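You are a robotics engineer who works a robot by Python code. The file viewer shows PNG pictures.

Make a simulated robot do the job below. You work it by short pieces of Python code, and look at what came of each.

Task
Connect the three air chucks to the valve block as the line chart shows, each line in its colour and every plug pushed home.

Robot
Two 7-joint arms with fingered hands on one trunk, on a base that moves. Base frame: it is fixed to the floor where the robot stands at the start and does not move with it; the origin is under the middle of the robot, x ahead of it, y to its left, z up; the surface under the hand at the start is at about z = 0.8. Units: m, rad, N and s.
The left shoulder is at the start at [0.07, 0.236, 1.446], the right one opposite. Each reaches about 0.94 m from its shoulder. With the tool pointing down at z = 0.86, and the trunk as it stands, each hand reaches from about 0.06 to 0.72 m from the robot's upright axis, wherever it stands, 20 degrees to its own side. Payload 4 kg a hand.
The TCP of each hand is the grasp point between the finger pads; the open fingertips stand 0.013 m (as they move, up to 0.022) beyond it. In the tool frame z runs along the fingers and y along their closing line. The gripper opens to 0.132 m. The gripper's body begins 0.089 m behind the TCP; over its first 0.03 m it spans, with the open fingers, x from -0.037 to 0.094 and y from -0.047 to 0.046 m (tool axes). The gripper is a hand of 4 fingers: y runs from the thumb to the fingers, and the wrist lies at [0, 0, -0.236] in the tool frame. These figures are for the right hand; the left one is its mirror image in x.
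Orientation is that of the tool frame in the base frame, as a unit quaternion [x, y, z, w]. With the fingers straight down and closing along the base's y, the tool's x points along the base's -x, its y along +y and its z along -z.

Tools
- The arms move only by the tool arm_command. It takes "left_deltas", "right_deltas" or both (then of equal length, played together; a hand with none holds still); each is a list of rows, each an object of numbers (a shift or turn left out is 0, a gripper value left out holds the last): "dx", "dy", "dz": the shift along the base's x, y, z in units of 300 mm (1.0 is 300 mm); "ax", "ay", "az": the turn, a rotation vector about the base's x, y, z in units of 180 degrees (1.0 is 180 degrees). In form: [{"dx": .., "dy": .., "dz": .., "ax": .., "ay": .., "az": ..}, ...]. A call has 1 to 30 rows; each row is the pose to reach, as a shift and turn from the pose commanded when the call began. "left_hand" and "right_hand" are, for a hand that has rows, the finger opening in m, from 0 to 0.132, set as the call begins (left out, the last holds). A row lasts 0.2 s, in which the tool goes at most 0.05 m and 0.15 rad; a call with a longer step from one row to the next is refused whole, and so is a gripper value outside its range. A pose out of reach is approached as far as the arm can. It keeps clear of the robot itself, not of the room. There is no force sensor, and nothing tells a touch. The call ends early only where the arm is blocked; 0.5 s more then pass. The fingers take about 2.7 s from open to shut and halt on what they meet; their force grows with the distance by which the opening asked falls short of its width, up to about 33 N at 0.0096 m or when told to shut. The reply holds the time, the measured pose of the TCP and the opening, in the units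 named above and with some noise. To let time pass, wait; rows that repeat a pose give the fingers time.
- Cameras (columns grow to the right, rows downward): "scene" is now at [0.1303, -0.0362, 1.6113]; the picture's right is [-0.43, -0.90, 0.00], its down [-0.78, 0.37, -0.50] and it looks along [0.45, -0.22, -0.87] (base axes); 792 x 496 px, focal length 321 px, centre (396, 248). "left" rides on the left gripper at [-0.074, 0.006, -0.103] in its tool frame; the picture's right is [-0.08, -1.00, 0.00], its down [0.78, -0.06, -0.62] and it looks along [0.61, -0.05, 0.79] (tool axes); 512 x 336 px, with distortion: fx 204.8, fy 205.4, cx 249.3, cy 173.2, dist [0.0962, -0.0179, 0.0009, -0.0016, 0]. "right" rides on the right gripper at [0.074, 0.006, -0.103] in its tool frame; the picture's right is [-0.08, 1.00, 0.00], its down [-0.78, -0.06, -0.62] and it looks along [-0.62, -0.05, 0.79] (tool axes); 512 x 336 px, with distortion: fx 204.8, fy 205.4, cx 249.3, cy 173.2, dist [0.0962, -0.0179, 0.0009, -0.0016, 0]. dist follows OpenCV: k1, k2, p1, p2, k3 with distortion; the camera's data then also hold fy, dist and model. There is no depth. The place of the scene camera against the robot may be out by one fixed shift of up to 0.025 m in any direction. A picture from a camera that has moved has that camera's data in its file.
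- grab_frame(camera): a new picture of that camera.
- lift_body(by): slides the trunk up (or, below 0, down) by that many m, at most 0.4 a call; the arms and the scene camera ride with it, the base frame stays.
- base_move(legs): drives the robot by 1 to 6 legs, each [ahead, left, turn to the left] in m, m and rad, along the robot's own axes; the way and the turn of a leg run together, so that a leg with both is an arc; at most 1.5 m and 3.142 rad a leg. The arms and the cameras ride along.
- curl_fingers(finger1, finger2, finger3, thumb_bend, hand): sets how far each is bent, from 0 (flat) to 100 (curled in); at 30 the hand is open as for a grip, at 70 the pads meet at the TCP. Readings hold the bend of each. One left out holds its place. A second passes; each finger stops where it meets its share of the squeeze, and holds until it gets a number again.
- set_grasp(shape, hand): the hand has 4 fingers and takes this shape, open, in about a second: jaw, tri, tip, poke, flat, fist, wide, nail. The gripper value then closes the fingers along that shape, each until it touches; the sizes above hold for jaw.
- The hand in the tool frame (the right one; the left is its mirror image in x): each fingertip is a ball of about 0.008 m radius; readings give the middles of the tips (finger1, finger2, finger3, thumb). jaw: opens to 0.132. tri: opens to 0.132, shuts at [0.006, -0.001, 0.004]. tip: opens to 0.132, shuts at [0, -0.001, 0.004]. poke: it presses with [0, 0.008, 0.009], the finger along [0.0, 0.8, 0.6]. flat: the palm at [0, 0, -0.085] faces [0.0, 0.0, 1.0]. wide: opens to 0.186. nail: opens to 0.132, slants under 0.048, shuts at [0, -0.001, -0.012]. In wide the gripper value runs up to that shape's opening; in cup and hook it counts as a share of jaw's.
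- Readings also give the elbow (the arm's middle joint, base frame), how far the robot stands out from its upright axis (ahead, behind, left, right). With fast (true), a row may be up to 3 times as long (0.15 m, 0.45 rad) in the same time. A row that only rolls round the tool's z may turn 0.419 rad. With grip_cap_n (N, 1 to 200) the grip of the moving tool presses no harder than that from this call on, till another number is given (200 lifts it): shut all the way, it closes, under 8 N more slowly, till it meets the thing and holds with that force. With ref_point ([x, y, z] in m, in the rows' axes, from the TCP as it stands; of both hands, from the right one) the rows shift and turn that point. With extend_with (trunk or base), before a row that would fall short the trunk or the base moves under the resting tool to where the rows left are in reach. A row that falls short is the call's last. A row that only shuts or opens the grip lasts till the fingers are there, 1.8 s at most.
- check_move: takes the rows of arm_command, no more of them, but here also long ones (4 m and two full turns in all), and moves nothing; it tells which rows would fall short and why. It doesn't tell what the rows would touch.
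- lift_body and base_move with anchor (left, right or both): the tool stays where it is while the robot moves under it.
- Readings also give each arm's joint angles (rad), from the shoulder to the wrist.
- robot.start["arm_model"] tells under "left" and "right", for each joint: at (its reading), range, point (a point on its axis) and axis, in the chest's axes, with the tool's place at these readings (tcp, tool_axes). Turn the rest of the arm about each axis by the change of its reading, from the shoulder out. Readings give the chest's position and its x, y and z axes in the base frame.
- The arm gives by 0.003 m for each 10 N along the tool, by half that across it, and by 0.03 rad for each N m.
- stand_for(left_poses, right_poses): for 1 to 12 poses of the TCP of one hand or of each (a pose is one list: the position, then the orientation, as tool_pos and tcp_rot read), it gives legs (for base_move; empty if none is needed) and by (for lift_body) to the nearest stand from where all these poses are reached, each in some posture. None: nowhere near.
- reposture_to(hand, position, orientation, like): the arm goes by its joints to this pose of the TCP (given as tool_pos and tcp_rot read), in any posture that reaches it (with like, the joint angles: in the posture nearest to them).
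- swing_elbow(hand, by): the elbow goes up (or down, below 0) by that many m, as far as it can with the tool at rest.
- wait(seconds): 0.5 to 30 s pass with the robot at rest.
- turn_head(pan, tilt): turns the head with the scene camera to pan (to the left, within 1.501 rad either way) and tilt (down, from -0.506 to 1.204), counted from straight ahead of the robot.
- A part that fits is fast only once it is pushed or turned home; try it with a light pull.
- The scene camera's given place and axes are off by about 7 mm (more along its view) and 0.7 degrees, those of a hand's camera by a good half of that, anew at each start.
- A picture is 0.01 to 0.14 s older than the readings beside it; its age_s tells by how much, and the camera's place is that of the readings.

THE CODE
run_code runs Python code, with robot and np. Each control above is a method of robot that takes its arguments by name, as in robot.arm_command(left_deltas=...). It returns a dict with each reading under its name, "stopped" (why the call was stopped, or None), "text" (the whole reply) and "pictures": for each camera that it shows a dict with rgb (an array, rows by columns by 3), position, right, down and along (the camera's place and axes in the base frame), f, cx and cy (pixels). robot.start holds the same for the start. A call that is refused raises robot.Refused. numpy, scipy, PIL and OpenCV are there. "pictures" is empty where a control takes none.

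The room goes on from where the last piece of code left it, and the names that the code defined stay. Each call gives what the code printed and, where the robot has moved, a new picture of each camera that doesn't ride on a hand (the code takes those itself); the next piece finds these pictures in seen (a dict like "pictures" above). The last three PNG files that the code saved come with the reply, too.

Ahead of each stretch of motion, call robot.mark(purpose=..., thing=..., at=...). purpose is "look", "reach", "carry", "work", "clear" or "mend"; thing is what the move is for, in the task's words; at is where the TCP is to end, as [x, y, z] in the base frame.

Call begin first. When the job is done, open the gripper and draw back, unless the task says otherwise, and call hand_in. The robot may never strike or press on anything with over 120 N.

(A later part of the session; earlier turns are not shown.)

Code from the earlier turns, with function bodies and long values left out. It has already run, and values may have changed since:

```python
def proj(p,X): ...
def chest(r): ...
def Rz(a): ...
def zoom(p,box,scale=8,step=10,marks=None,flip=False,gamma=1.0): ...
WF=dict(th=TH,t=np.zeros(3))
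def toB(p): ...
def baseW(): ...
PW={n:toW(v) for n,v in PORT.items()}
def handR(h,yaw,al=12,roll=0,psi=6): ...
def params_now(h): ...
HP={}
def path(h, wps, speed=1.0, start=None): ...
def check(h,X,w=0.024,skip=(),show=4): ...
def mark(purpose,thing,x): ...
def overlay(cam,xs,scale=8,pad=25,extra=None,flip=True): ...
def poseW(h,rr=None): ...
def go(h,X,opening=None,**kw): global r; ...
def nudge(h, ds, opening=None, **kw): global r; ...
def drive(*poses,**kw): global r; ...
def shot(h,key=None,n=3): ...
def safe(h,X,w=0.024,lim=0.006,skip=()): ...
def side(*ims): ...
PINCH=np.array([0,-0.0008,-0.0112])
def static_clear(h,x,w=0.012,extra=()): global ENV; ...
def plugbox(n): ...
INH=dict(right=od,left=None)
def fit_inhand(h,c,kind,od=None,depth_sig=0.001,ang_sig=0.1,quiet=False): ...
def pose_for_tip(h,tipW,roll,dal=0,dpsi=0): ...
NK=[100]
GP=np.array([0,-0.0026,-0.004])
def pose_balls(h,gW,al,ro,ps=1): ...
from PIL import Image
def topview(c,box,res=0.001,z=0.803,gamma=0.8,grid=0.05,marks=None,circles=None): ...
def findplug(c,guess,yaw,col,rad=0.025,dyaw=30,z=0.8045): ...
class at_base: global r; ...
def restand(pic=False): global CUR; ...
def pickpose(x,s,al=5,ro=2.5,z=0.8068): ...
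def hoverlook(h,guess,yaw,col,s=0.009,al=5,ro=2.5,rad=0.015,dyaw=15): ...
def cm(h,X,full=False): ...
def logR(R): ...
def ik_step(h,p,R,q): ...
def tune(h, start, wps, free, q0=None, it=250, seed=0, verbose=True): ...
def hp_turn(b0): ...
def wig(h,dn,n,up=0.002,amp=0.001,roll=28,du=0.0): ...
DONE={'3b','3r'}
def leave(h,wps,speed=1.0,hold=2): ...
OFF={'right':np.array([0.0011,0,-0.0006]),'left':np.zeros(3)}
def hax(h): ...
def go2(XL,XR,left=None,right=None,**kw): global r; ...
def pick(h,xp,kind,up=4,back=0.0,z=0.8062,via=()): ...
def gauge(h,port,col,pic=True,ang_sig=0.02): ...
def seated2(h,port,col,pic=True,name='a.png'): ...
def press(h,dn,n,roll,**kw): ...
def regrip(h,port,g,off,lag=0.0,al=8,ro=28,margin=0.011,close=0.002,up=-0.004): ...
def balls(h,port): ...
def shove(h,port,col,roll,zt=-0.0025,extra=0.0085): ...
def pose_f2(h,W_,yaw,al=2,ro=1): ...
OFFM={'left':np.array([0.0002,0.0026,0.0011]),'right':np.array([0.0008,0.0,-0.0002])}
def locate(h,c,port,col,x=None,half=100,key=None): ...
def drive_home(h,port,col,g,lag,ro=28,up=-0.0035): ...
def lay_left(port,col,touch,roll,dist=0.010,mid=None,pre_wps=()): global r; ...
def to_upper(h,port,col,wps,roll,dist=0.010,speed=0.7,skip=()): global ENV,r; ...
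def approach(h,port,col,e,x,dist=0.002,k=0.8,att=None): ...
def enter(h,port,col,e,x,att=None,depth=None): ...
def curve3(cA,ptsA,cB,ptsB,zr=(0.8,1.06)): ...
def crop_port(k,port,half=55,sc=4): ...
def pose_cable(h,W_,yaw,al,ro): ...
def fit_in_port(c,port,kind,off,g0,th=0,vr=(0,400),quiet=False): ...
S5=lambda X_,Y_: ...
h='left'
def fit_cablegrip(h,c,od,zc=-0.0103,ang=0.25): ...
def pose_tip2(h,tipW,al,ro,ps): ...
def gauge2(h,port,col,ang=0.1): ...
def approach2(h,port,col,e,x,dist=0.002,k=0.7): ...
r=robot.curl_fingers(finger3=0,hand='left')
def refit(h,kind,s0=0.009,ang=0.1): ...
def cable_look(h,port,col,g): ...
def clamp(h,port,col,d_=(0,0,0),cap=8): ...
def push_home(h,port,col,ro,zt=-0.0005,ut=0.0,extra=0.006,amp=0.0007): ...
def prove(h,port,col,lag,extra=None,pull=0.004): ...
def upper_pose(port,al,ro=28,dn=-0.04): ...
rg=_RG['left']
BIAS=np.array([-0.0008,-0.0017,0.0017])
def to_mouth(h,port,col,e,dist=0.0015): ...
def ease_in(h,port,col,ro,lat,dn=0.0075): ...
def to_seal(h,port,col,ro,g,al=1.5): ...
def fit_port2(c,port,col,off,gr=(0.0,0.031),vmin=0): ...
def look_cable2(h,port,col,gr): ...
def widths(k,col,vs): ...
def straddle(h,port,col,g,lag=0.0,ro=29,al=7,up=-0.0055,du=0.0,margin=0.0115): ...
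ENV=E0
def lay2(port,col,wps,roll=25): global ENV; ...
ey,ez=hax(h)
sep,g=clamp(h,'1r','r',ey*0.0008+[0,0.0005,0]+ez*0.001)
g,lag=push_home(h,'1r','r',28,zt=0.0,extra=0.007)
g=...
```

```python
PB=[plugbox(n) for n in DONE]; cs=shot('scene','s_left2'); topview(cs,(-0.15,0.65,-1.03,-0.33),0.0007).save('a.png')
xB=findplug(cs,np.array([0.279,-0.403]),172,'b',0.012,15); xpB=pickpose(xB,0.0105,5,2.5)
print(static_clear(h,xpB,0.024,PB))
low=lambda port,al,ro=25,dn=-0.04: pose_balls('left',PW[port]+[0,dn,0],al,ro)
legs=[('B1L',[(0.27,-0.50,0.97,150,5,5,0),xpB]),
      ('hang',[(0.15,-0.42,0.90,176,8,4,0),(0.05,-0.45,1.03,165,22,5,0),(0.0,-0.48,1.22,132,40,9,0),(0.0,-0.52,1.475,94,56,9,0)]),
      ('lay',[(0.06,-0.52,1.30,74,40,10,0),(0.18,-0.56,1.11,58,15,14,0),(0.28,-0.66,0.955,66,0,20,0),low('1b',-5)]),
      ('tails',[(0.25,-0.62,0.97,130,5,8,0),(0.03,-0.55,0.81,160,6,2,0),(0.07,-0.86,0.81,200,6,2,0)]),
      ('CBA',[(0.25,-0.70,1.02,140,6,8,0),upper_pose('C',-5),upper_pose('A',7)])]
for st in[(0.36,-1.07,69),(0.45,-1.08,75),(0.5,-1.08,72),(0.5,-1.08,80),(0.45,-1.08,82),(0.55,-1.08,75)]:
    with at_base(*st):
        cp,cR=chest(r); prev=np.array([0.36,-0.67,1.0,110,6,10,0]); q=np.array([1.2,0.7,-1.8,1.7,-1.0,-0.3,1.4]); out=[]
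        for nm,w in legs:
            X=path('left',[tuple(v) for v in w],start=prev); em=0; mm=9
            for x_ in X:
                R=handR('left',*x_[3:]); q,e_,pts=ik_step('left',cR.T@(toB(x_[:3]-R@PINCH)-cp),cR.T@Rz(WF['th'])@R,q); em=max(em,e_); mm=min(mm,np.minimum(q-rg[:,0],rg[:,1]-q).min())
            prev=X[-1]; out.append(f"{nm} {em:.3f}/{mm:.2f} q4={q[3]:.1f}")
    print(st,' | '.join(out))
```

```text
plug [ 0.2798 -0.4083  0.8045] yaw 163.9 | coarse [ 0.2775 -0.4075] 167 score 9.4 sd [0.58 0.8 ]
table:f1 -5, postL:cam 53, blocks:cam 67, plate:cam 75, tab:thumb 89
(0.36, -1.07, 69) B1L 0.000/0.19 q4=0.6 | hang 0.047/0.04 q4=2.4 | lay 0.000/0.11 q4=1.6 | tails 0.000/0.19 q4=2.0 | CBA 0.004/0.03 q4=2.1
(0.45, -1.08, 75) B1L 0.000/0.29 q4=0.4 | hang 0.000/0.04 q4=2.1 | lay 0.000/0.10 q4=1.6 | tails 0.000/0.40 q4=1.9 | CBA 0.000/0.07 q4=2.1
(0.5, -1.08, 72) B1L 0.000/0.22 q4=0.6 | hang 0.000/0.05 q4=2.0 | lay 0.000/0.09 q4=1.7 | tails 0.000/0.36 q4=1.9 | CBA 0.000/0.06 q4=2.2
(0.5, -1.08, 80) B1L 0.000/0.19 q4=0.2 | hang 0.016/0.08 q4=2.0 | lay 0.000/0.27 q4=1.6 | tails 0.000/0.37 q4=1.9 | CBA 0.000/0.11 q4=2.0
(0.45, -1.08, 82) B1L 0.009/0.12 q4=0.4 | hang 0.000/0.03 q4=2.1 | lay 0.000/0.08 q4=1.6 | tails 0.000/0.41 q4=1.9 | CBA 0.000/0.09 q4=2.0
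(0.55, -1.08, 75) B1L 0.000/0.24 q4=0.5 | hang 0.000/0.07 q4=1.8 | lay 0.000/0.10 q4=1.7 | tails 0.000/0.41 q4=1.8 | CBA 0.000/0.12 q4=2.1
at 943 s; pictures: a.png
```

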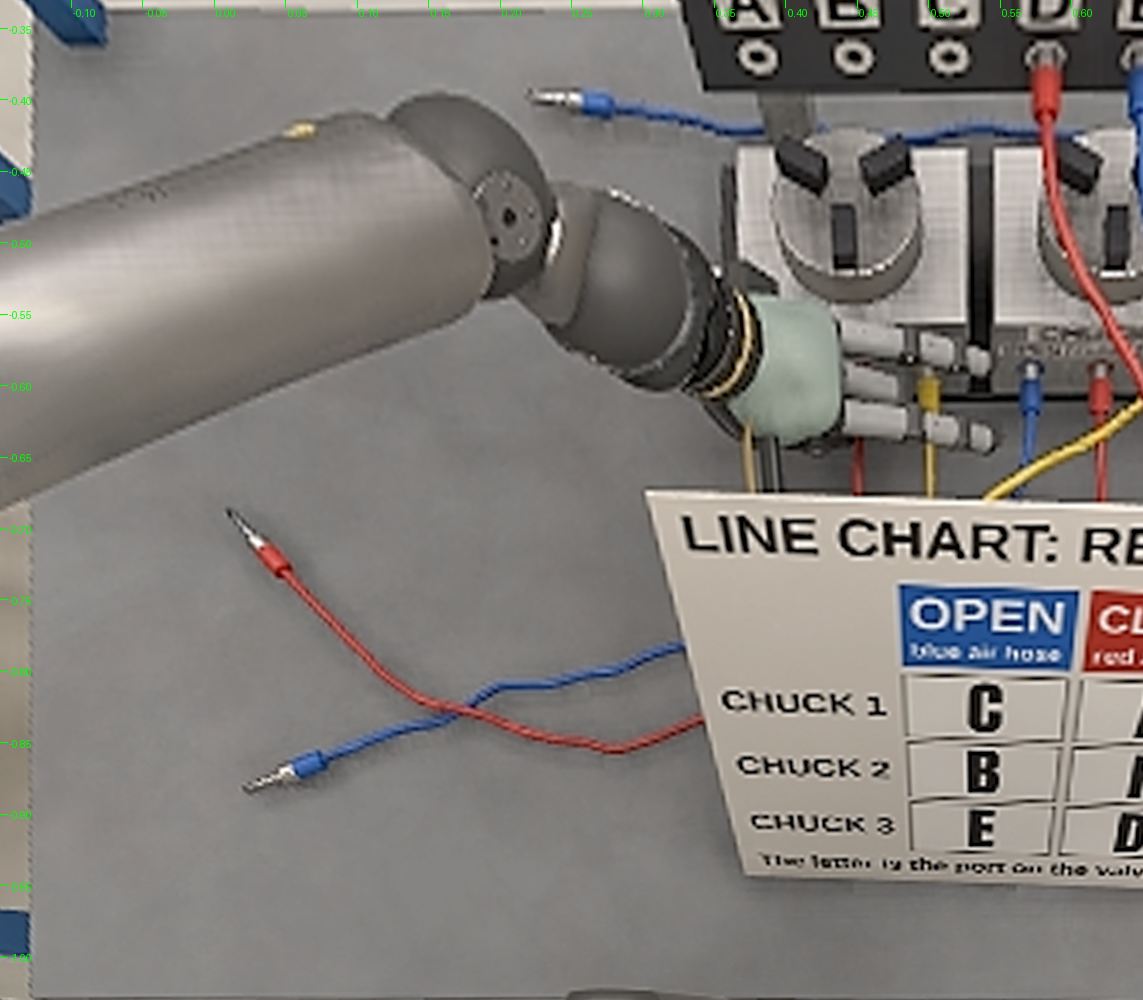

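```python
X=leave(h,[(0.37,-0.675,0.94,100,7,14,0),(0.27,-0.61,0.99,130,6,8,0)])
E0=ENV; ENV=E0+[plugbox(n) for n in DONE if n!='1r']; ok=cm(h,X) and safe(h,X,lim=0.003); ENV=E0
if ok:
    mark('clear','red air hose of chuck 1',X[-1]); go(h,X,opening=0.024,grip_cap_n=200)
    b0=baseW(); mark('reach','blue air hose of chuck 1',xpB); hp=HP['left'].copy(); drive((0.545,-1.083,75),anchor='left'); hp_turn(b0); HP['left']=hp; restand()
    print(np.round(params_now(h),3)); xB[3]=np.radians(171); xpB=pickpose(xB,0.0105,5,2.5); hv=xpB.copy(); hv[2]=0.848
    X=path(h,[(0.255,-0.47,0.94,158,5,4,0),tuple(hv)]); cm(h,np.vstack([X,[xpB]]),True); check(h,X)
```

```text
CM: every row is in reach
rows 11 ikerr 0.0002 q [ 1.12  0.81 -1.4   1.54 -1.23 -0.37  1.33] elb [ 0.07 -0.87  1.34] | plug1y:f2@0 10, blocks:f3@0 11, table:thumb@0 23, chart:cam@5 23
t=946.4 left [  0.2725  -0.6127   0.9899 130.0452   6.0956   8.4134   0.    ] err mm [ 2.5 -2.7 -0.1] w 0.0242 elb [ 0.07 -0.87  1.34] q [ 1.12  0.82 -1.39  1.57 -1.23 -0.38  1.34] []
base [ 0.5435 -1.0835  1.3094] None
[  0.271  -0.614   0.99  129.669   6.303   7.955   0.   ]
CM: every row is in reach
rows 8 ikerr 0.0002 q [ 0.99  0.6  -1.42  0.64 -1.04 -0.22  1.64] elb [ 0.23 -0.66  1.29] | bar:f1@0 28, table:thumb@7 41, postL:cam@5 49, solenoids:cam@2 71
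at 949 s; pictures: scene
```

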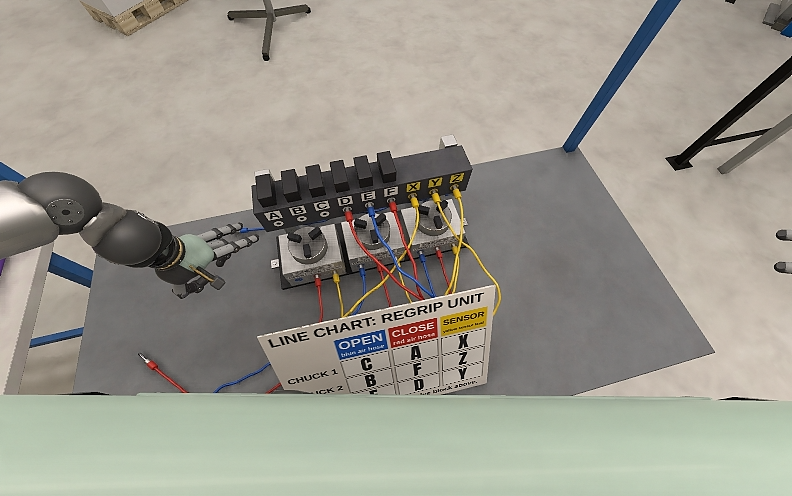

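```python
go(h,X); x,xp=hoverlook(h,(0.280,-0.406),171,'b',0.0105,5,2.5)
```

```text
t=952.0 left [  0.2707  -0.4044   0.8476 170.8585   4.9322   2.5403   0.    ] err mm [ 1.3  2.2 -0.4] w 0.0242 elb [ 0.23 -0.66  1.29] q [ 0.99  0.62 -1.42  0.67 -1.04 -0.22  1.65] []
plug [ 0.2782 -0.4072  0.8042] yaw 173.4 | coarse [ 0.277  -0.4075] 171 score 13.1 sd [0.37 0.15]
pick [  0.2677  -0.406    0.8068 173.4118   5.       2.5      0.    ] now [  0.2707  -0.4044   0.8476 170.8585   4.9322   2.5403   0.    ]
at 952 s; pictures: scene, a.png
```

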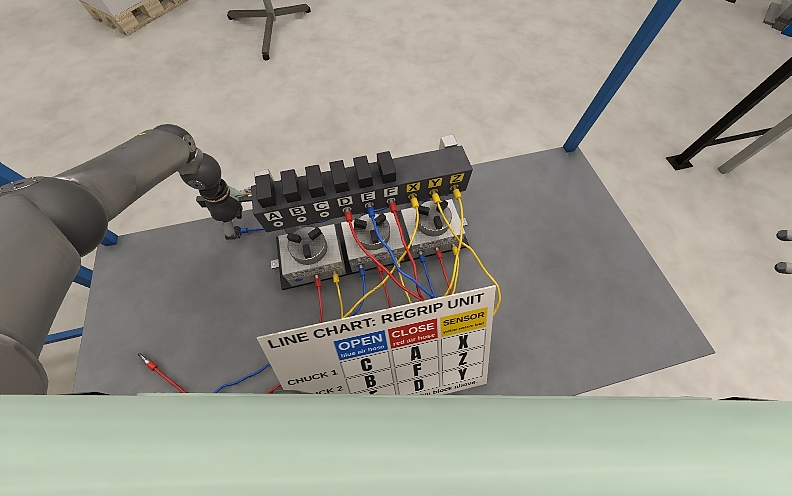

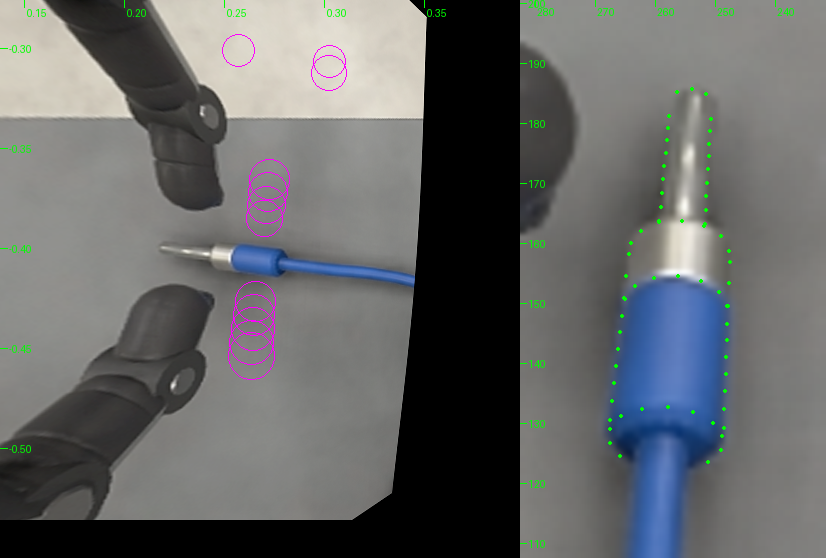

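```python
ok=pick(h,xp,'air',back=0.0)
if ok: x,od=refit(h,'air',0.007)
```

```text
CM: every row is in reach
rows 3 ikerr 0.0002 q [ 1.    0.35 -1.85  0.21 -0.89  0.2   1.76] elb [ 0.32 -0.66  1.26] | bar:forearm@2 57, postL:forearm@2 59, solenoids:forearm@2 63, blocks:cam@1 79
t=953.1 left [  0.267   -0.4073   0.8063 173.3422   4.8091   2.4113   0.    ] err mm [-0.7 -1.3  0.1] w 0.0249 elb [ 0.31 -0.66  1.26] q [ 0.96  0.4  -1.46  0.24 -0.95 -0.07  1.52] []
t=954.4 left [  0.2664  -0.4073   0.8046 173.2796   4.8917   2.32     0.    ] asked [0 0 0] moved [-0.6 -0.  -1.7] w 0.0122 None []
t=955.6 left [  0.2661  -0.4076   0.8371 173.7671   4.9959   2.3582   0.    ] asked [ 0.  0. 32.] moved [-0.3 -0.3 32.4] w 0.009 None []
in hand: s 0.0079 at [ 0.     -0.0031 -0.0038] alpha 2.3 psi -2.0 | yaw,pitch [171.9   2.8]
[[-0.0234, 0.0831, 0.0007], [0.0002, 0.0105, -0.0113], [0.0228, 0.0818, 0.0011], [0.0003, -0.0157, -0.0131]] [21.0, 73.0, 22.0, 55.0]
in hand: s 0.0079 at [ 0.     -0.0031 -0.0038] alpha 2.2 psi -2.0 | yaw,pitch [171.8   2.8]
in hand: s 0.0079 at [ 0.     -0.0032 -0.0038] alpha 2.2 psi -2.1 | yaw,pitch [171.8   2.8]
in hand: s 0.0079 at [ 0.     -0.0032 -0.0038] alpha 2.4 psi -1.9 | yaw,pitch [172.    2.7]
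at 956 s; pictures: scene, a.png
```

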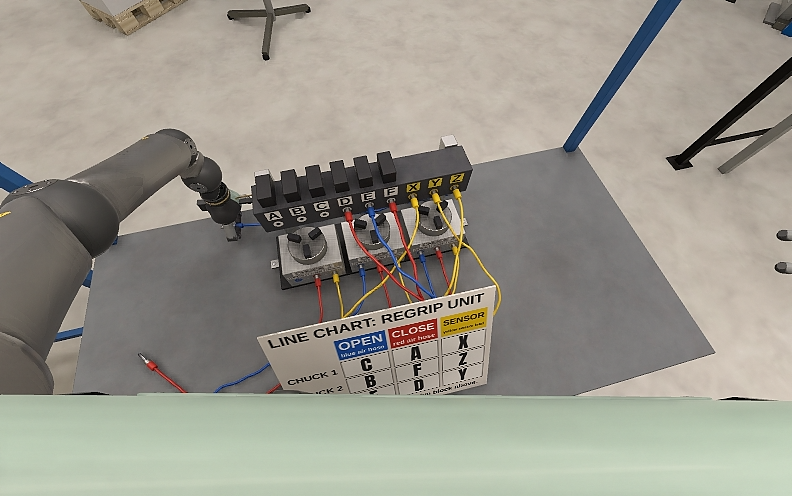

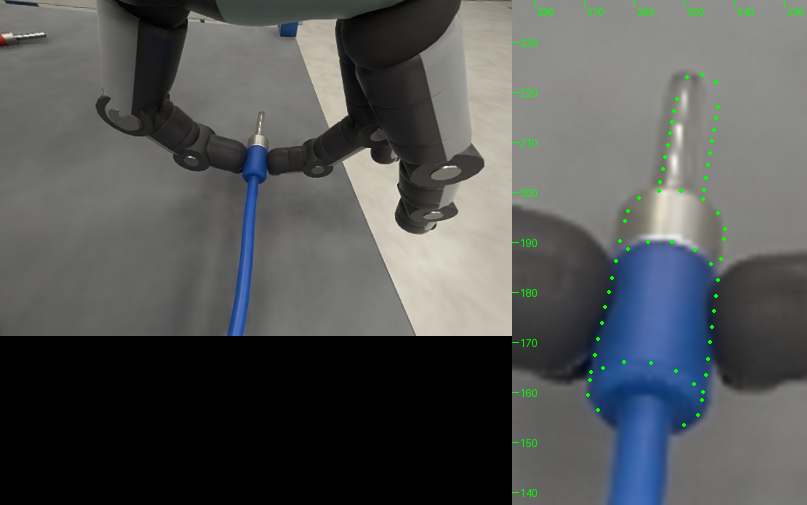

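```python
INH[h]=(np.array([-0.0079,-0.0025,-0.0039]),np.array([0.9995,0.0,0.03])); xs=params_now(h)
wps=[(0.16,-0.415,0.89,174,8,4,0),(0.05,-0.44,1.02,162,22,5,0),(-0.01,-0.485,1.22,128,41,9,0),(-0.03,-0.525,1.385,94,53,9,0),(-0.03,-0.53,1.458,88,55,9,0)]
W3=tune(h,xs,wps,[(5,4,4),(12,8,8),(18,10,12),(12,6,12),(12,5,12)],it=120); X=path(h,W3[:4],speed=0.62); X2=np.array([W3[3]+(W3[4]-W3[3])*t for t in np.sin(np.linspace(0,1,16)[1:]*np.pi/2)])
if cm(h,np.vstack([X,X2]),True) and safe(h,np.vstack([X,X2]),0.008,lim=0.01):
    mark('carry','blue air hose of chuck 1 to its OPEN port',np.r_[PW['1b']+[0,-0.06,0]])
    go(h,X,opening=0.0,grip_cap_n=15); p=robot.grab_frame(camera='scene'); Image.fromarray(p['pictures']['scene']['rgb'][130:400,0:400]).resize((1200,810),Image.LANCZOS).save('a.png'); print(r['left_fingertips'],len(X))
```

```text
cost 0.05 its 119
[[174, 8, 4], [162, 21, 5], [127, 41, 6], [94, 53, 8], [89, 55, 8]]
CM: every row is in reach
rows 43 ikerr 0.0002 q [ 1.3   2.17 -0.91  1.79 -0.96  0.32  0.24] elb [ 0.   -1.03  1.51] | table:f1@0 27, postL:cam@0 72, blocks:cam@0 89, upL:plug@15 91
t=961.7 left [-0.0306 -0.5247  1.3852 93.9007 52.9592  8.5162  0.    ] err mm [-0.6  0.3  0.2] w 0.008 elb [ 0.   -1.04  1.51] q [ 1.32  2.2  -1.11  1.89 -0.81  0.19  0.32] []
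[[-0.0226, 0.0785, 0.0028], [-0.0003, 0.0098, -0.0112], [0.0221, 0.0786, 0.0024], [0.0, -0.0144, -0.0143]] 28
at 962 s; pictures: scene, a.png
```

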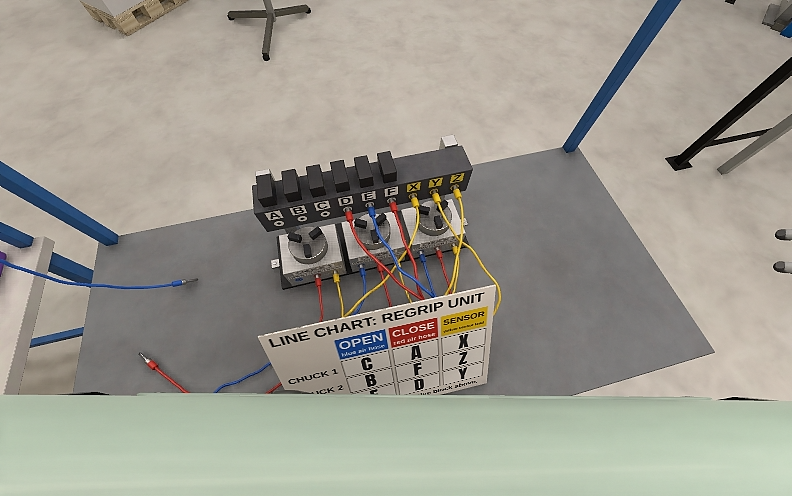

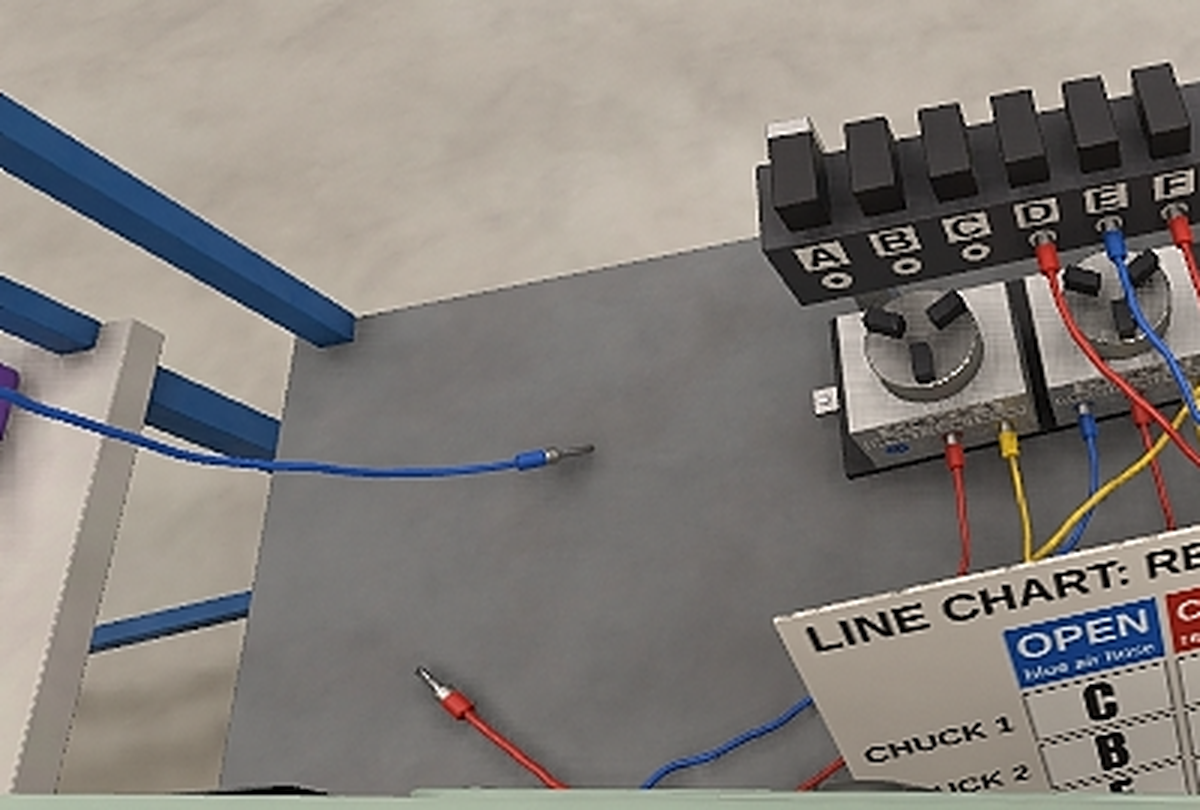

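```python
go(h,X2); ims=[]
for i in range(2):
    p=robot.grab_frame(camera='scene'); ims.append(Image.fromarray(p['pictures']['scene']['rgb'][180:400,0:280]).resize((700,550),Image.LANCZOS))
side(*ims).save('a.png'); c=shot(h,'l_hang'); x,od=fit_inhand(h,c,'air',od=INH[h],depth_sig=0.0005,ang_sig=0.2); overlay(c,[x],5,15).save('b.png')
```

```text
t=965.0 left [-0.0297 -0.5293  1.4575 88.7999 55.0585  8.0102  0.    ] err mm [ 0.3  0.7 -0.5] w 0.0079 elb [ 0.   -1.04  1.52] q [ 1.25  2.19 -0.9   1.79 -0.92  0.35  0.26] []
in hand: s 0.008 at [ 0.     -0.0027 -0.0039] alpha -1.9 psi -0.2 | yaw,pitch [100.5  56.1]
at 966 s; pictures: scene, a.png, b.png
```

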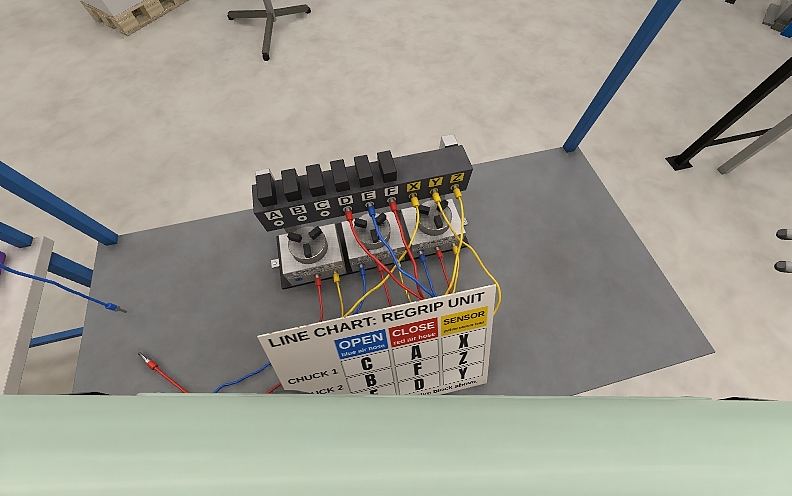

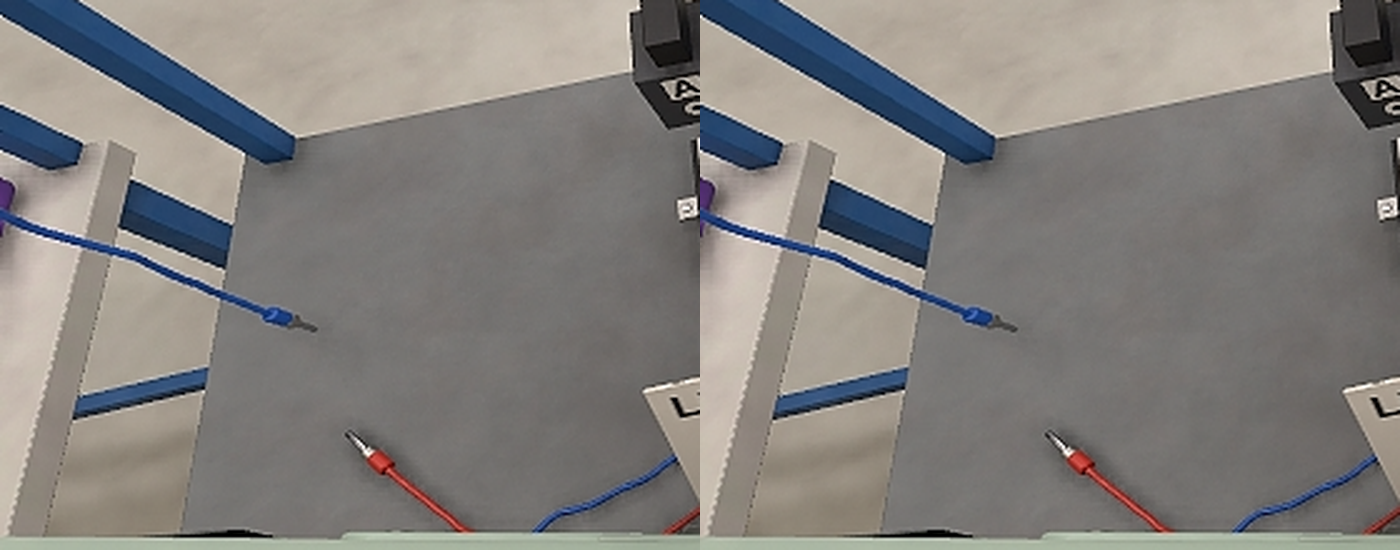

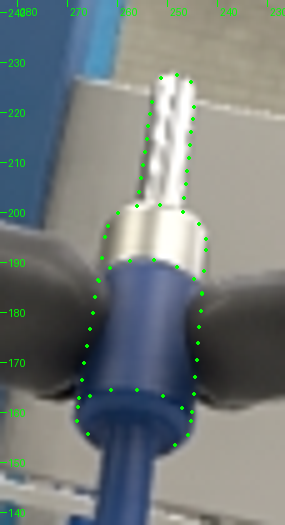

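```python
INH[h]=od; xs=params_now(h); pre=pose_for_tip(h,PW['1b']+[0,-0.011,-0.001]-np.array([0,0.0024,0.0005]),25); print(np.round(pre,4))
wps=[(-0.022,-0.53,1.425,87,54,8,0),(0.06,-0.515,1.31,76,40,10,0),(0.185,-0.53,1.12,60,15,14,0),(0.285,-0.66,0.955,66,0,20,0),tuple(pre+[-0.015,-0.012,0.025,-5,0,-1,0]),tuple(pre)]
W3=tune(h,xs,wps,[(3,2,3),(12,10,15),(10,8,10),(6,4,5),(0,0,0),(0,0,0)],it=100); X=path(h,W3,speed=0.68)
E0=ENV; ENV=E0+PB; ok=cm(h,X,True) and safe(h,X,0.008,lim=0.006); ENV=E0
if ok:
    go(h,X); OFF[h]=OFFM[h].copy(); e,off,x,c=gauge(h,'1b','b',ang_sig=0.2)
```

```text
[ 0.4086 -0.6745  0.8496 90.     -1.869  25.     -0.1917]
cost 0.04 its 99
[[87, 54, 8], [76, 40, 10], [60, 15, 14], [66, 0, 20], [85, -2, 24], [90, -2, 25]]
CM: every row is in reach
rows 28 ikerr 0.0001 q [ 0.51  1.07 -1.32  1.77 -0.65 -0.19  0.59] elb [ 0.08 -0.78  1.28] | blocks:plug@27 13, plug1y:f3@27 16, plug1r:f3@27 23, table:thumb@27 33
t=972.2 left [ 0.4093 -0.6759  0.8498 89.2875 -1.6482 25.0878 -0.1917] err mm [ 0.7 -1.4  0.2] w 0.0076 elb [ 0.08 -0.78  1.28] q [ 0.5   1.08 -1.31  1.78 -0.64 -0.19  0.58] []
in hand: s 0.0084 at [ 0.     -0.0028 -0.0039] alpha -1.4 psi -0.5 | yaw,pitch [88.9 -0.1]
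rings ['1b'] off [0.5 2.1 0.8] sd [0.3 1.  0.7] res 0.0
l252 tip-port mm [  2.  -13.1  -0.6]
at 972 s; pictures: scene, a.png
```

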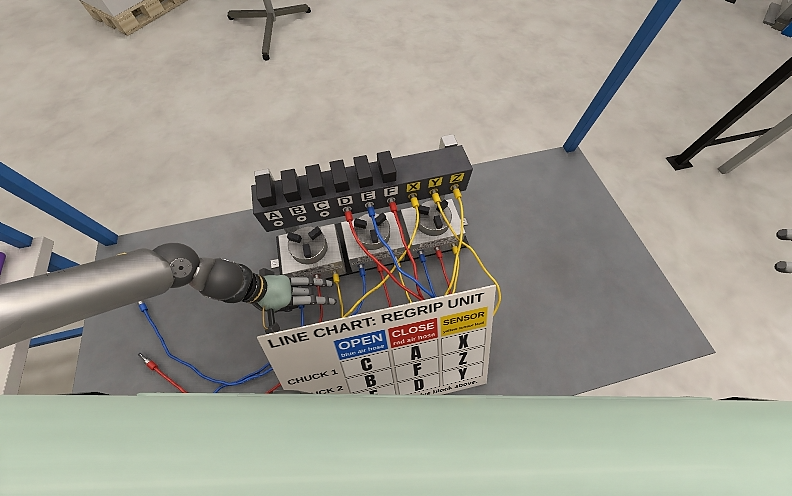

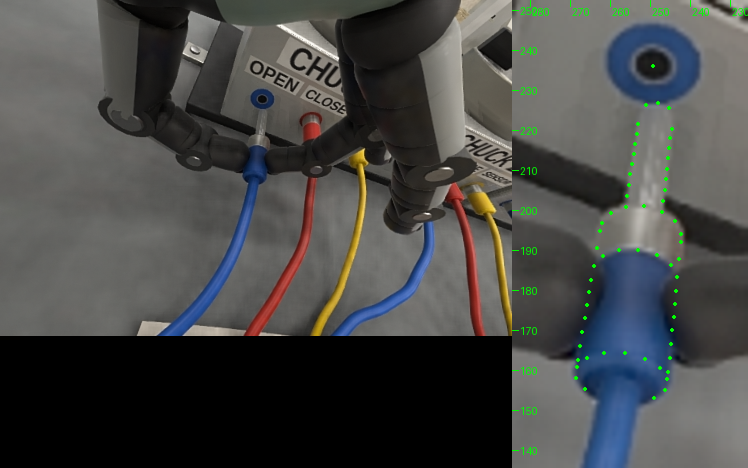

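```python
mark('work','blue plug into the OPEN port of chuck 1',np.r_[PW['1b']+[0,-0.038,0]]); e,off,x,c=to_mouth(h,'1b','b',e-BIAS*0.4)
```

```text
t=973.1 left [ 0.4083 -0.662   0.8491 89.3294 -1.616  25.0875 -0.1917] asked [-1.5 12.6 -0.4] moved [-1.  13.9 -0.7] w 0.0076 None []
in hand: s 0.0084 at [ 0.     -0.0028 -0.0039] alpha -1.0 psi -0.4 | yaw,pitch [88.9 -0.4]
rings ['1b'] off [0.8 2.2 1. ] sd [0.3 0.9 0.8] res 0.1
l253 tip-port mm [ 1.4  0.9 -1.4]
with bias [ 0.6 -0.8  0.3]
at 973 s; pictures: scene, a.png
```

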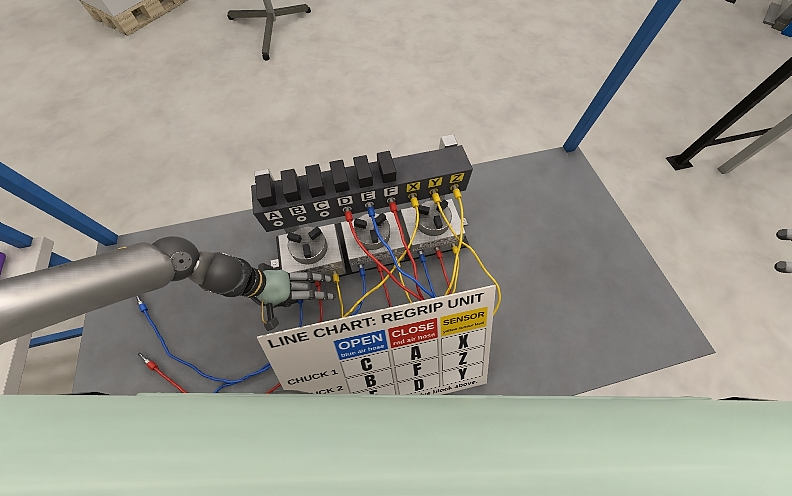

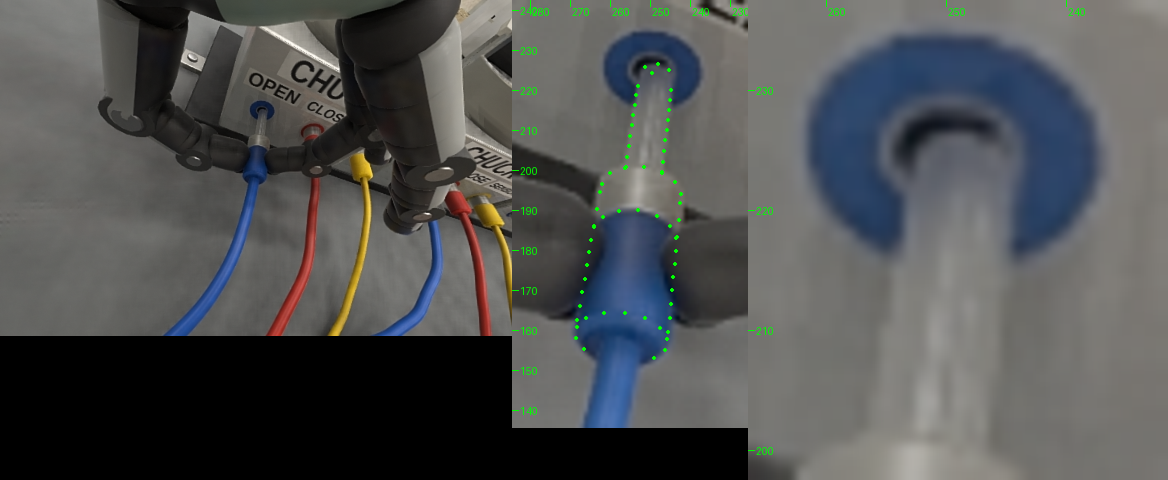

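```python
g,lag=ease_in(h,'1b','b',25,[-0.0009,0,0.0001],dn=0.007)
if g<0.027 and lag<0.003: g=to_seal(h,'1b','b',25,g-0.0005,al=1.5)
```

```text
t=974.6 left [ 0.4067 -0.6585  0.8487 89.5703 -1.9136 24.8628 -0.1917] asked [-0.9  7.   0.1] moved [-1.6  3.5 -0.5] w 0.0076 None []
rings ['1b'] off [1.  2.8 1.8] sd [0.4 1.  0.9] res 0.2
l254 1b gap mm 26.6 q 0.79 | G [ -0.9 -46.   -0.5] balls [ -3.6 -45.7   6.3]
lag 3.5 [[-0.0226, 0.0785, 0.0028], [-0.0003, 0.0098, -0.0112], [0.0221, 0.0786, 0.0024], [0.0, -0.0144, -0.0143]]
at 975 s; pictures: scene, a.png
```

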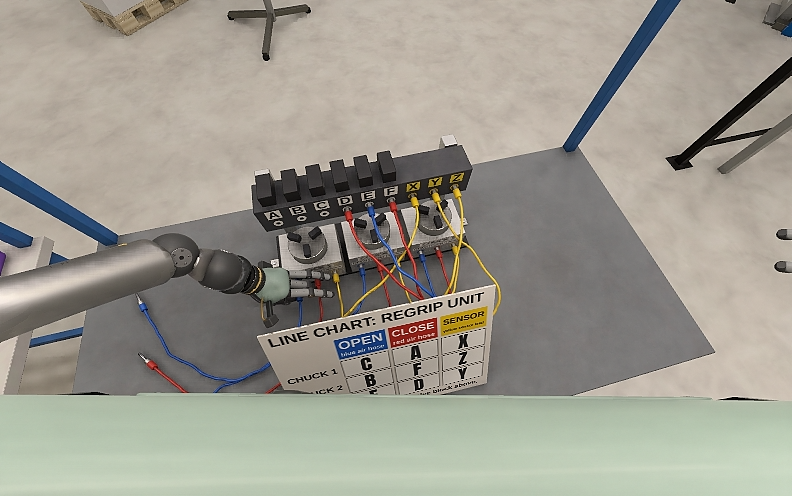

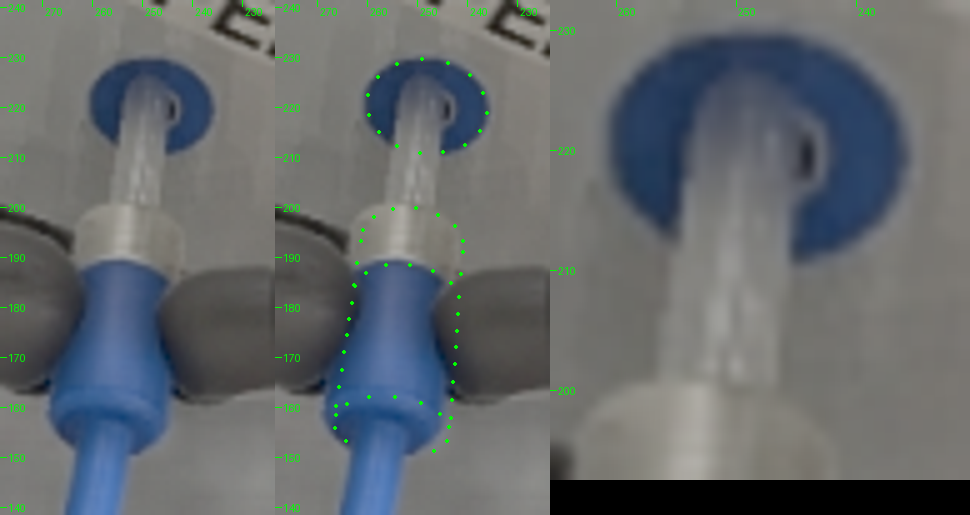

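```python
nudge(h,[[0,-0.003,0],[0.0005,-0.0045,-0.0004],[0.0019,-0.0045,-0.0018]])
def closeup(h,port,name='a.png'):
    c=shot(h,h[0]+'_cu',n=5); uv=proj(c,[PW[port]-OFF[h]])[0]; u_,v_=int(uv[0]),int(uv[1]); zoom(c,(u_-20,v_-28,u_+20,v_+18),13,flip=True,gamma=0.6).save(name)
closeup(h,'1b')
```

```text
t=975.6 left [ 0.4102 -0.6594  0.8476 89.6038 -1.7602 24.9023 -0.1917] asked [ 1.9 -4.5 -1.8] moved [ 3.5 -0.9 -1. ] w 0.0076 None []
at 976 s; pictures: scene, a.png
```

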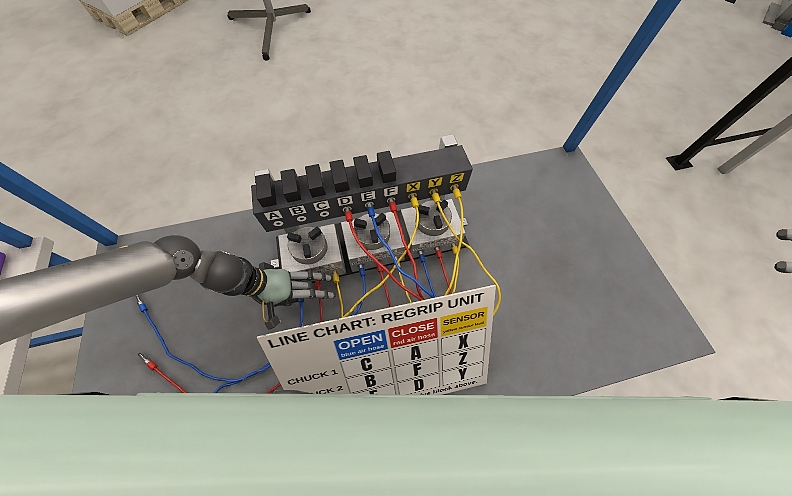

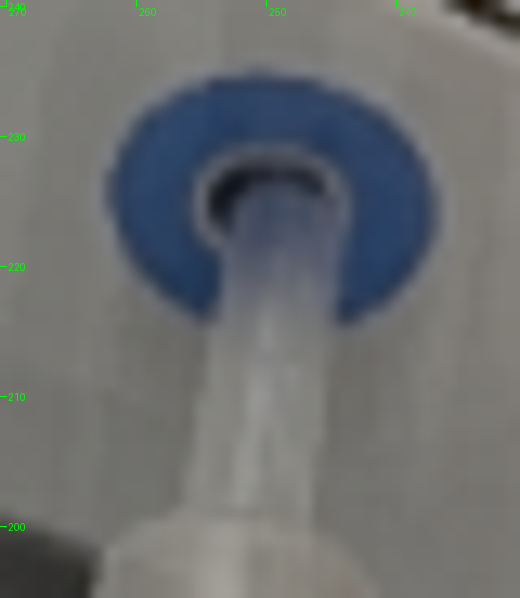

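```python
def ease_in(h,port,col,ro,lat,dn=0.0075):
    lat=np.array(lat,float); rows=[lat+[0,0.0015,0],lat+[0,0.003,0]]+[lat+[0,0.003,0]+w for w in wig(h,dn-0.003,3,up=0,amp=-0.0004,roll=ro)]
    p0,R0=poseW(h); nudge(h,rows); p1,R1=poseW(h); lag=dn-(p1+R1@GP-p0-R0@GP)[1]
    g,off,c=seated2(h,port,col,name='a.png'); uv=proj(c,[PW[port]-off])[0]; u_,v_=int(uv[0]),int(uv[1])
    side(Image.open('a.png'),zoom(c,(u_-17,v_-26,u_+18,v_+14),12,flip=True,gamma=0.6)).save('a.png'); print('lag',round(lag*1000,1),r[h+'_fingertips']); return g,lag
g,lag=ease_in(h,'1b','b',25,[-0.0003,0,-0.0004],dn=0.007)
if g<0.0262 and lag<0.0025: g=to_seal(h,'1b','b',25,g-0.0003,al=1.5)
```

```text
t=976.8 left [ 0.4101 -0.6516  0.8482 89.5958 -1.7677 24.9041 -0.1917] asked [-0.3  7.  -0.4] moved [-0.1  7.8  0.6] w 0.0076 None []
rings ['1b'] off [-0.7  1.4 -0.3] sd [0.4 1.  0.8] res 0.1
l255 1b gap mm 23.2 q 0.89 | G [  0.9 -40.4  -3.1] balls [ -1.9 -40.2   3.7]
lag -0.8 [[-0.0226, 0.0785, 0.0028], [-0.0003, 0.0098, -0.0112], [0.0221, 0.0786, 0.0024], [0.0, -0.0144, -0.0143]]
t=978.1 [ 0.4075 -0.6495  0.848  89.2937  1.5329 25.0955 -0.1917] asked [-0.4  4.9  1.5] moved [-2.6  2.5 -0.2] None
rings ['1b'] off [1.4 2.4 1.4] sd [0.4 1.  0.8] res 0.2
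l256 1b gap mm 19.2 q 0.83 | G [  0.4 -36.9  -1.6] balls [ -2.3 -37.1   5.2]
[[-0.0226, 0.0785, 0.0028], [-0.0003, 0.0098, -0.0112], [0.0221, 0.0786, 0.0024], [0.0, -0.0144, -0.0143]] blocks:f3 4, plug1r:f2 12, plug1y:f3 15, chuck:f3 15, jaw:f3 27
at 978 s; pictures: scene, a.png, b.png
```

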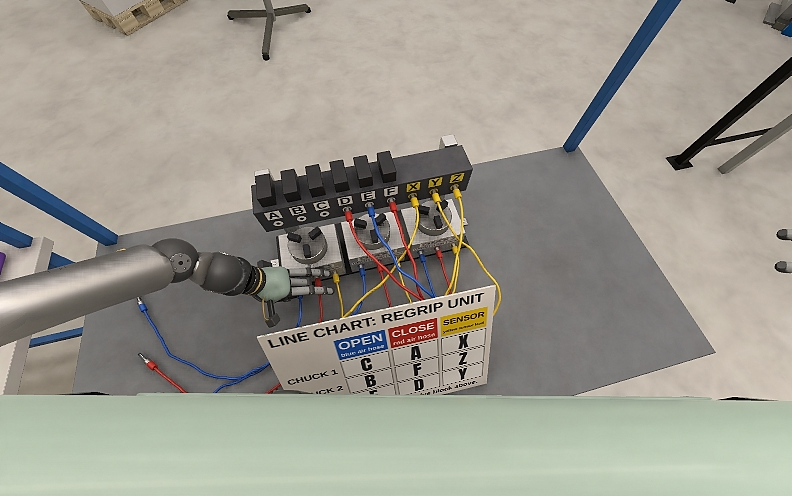

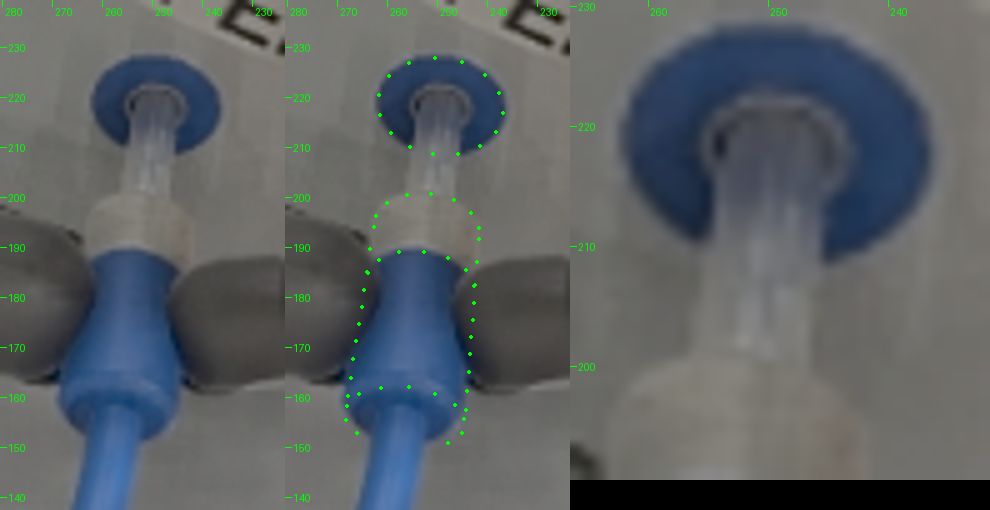

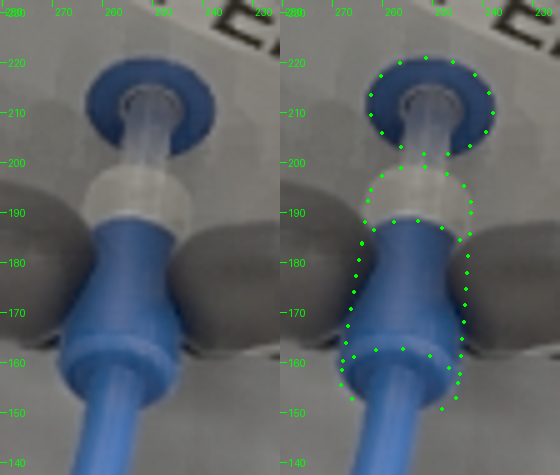

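```python
OFF[h]=np.array([0.0006,0.0022,0.0008]); xx,o_,d_=straddle(h,'1b','b',0.0185,lag=0.0,ro=28,up=-0.004,du=0.0)
```

```text
t=980.9 left [ 0.4094 -0.6694  0.8406 89.8989  7.3655 27.9506  1.    ] err mm [-0.9  1.8  1.3] w 0.0221 elb [ 0.07 -0.8   1.28] q [ 0.4   1.11 -1.35  1.82 -0.35 -0.25  0.48] []
rings ['1b'] off [2.1 1.6 0.3] sd [0.3 1.1 0.6] res 0.1
l257 1b gap mm 27.0 q 0.48 | G [  3.3 -56.9 -10. ] balls [  0.3 -57.9  -3.4]
coarse 18.0 [90. 12.] | rear [ -0.6 -48.   -8.5] gap 19.8 yaw,pitch [89.3 10.1] sd [0.3 0.8 0.6]
rear in tool mm [ 9.1 -5.5 -6. ] dir [ 1.    0.07 -0.02]
widths [(256.8, 14.2), (261.1, 9.8), (263.6, 10.5), (266.5, 10.8), (269.3, 11.4), (272.3, 11.9)]
at 981 s; pictures: scene, a.png
```

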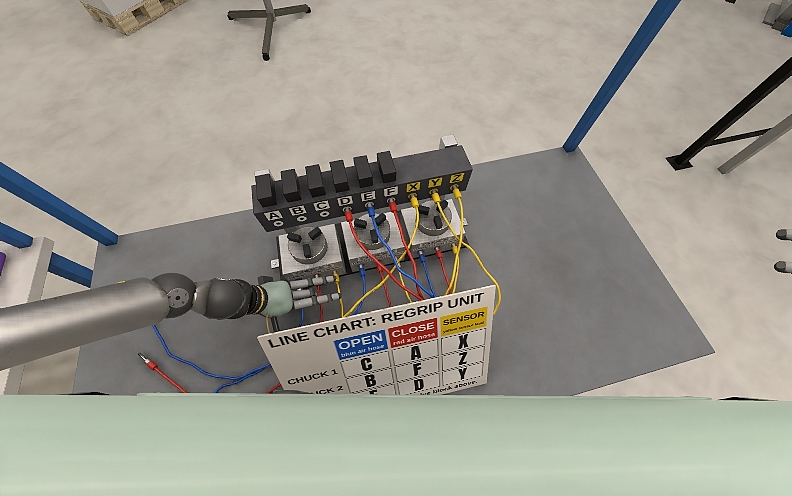

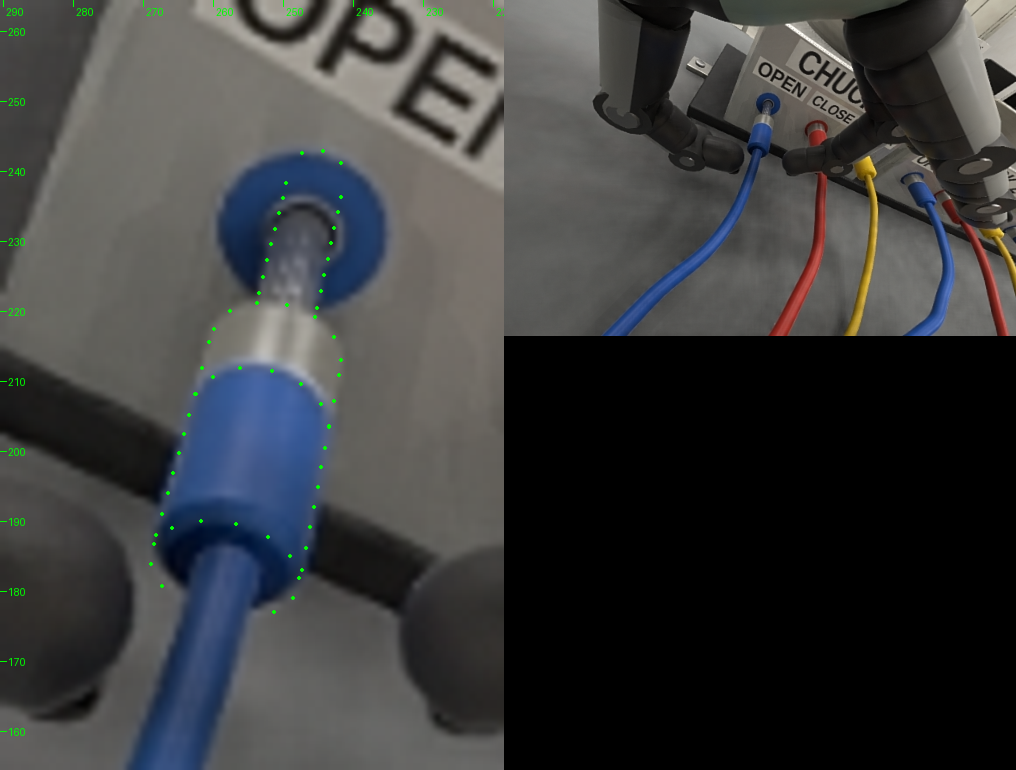

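```python
d_=np.array([-0.0009,-0.0012,-0.0046]); nudge(h,[d_*0.6,d_]); xx,o_,dd=look_cable2(h,'1b','b',(0.014,0.03)); print([(float(a_),float(b_)) for a_,b_ in widths('l'+str(NK[0]),'b',(180,172,164,156,148,140))])
```

```text
t=981.7 left [ 0.4103 -0.6707  0.8344 89.8627  7.3807 27.8664  1.    ] asked [-0.9 -1.2 -4.6] moved [ 1.  -1.3 -6.1] w 0.0221 None []
rings ['1b'] off [0.3 2.2 1.1] sd [0.3 1.1 0.6] res 0.1
l258 1b gap mm 26.8 q 0.4 | G [  2.5 -57.6 -15.3] balls [ -0.6 -58.5  -8.7]
coarse 15.5 [92. 16.] | rear [ -0.2 -47.6  -8.7] gap 19.4 yaw,pitch [90.  10.2] sd [0.3 0.8 0.6]
rear in tool mm [10.8 -2.1 -9.7] dir [ 1.    0.06 -0.03]
[(255.1, 9.8), (257.5, 10.3), (260.2, 10.7), (262.8, 11.2), (265.6, 12.0), (269.0, 12.4)]
at 982 s; pictures: scene, a.png
```

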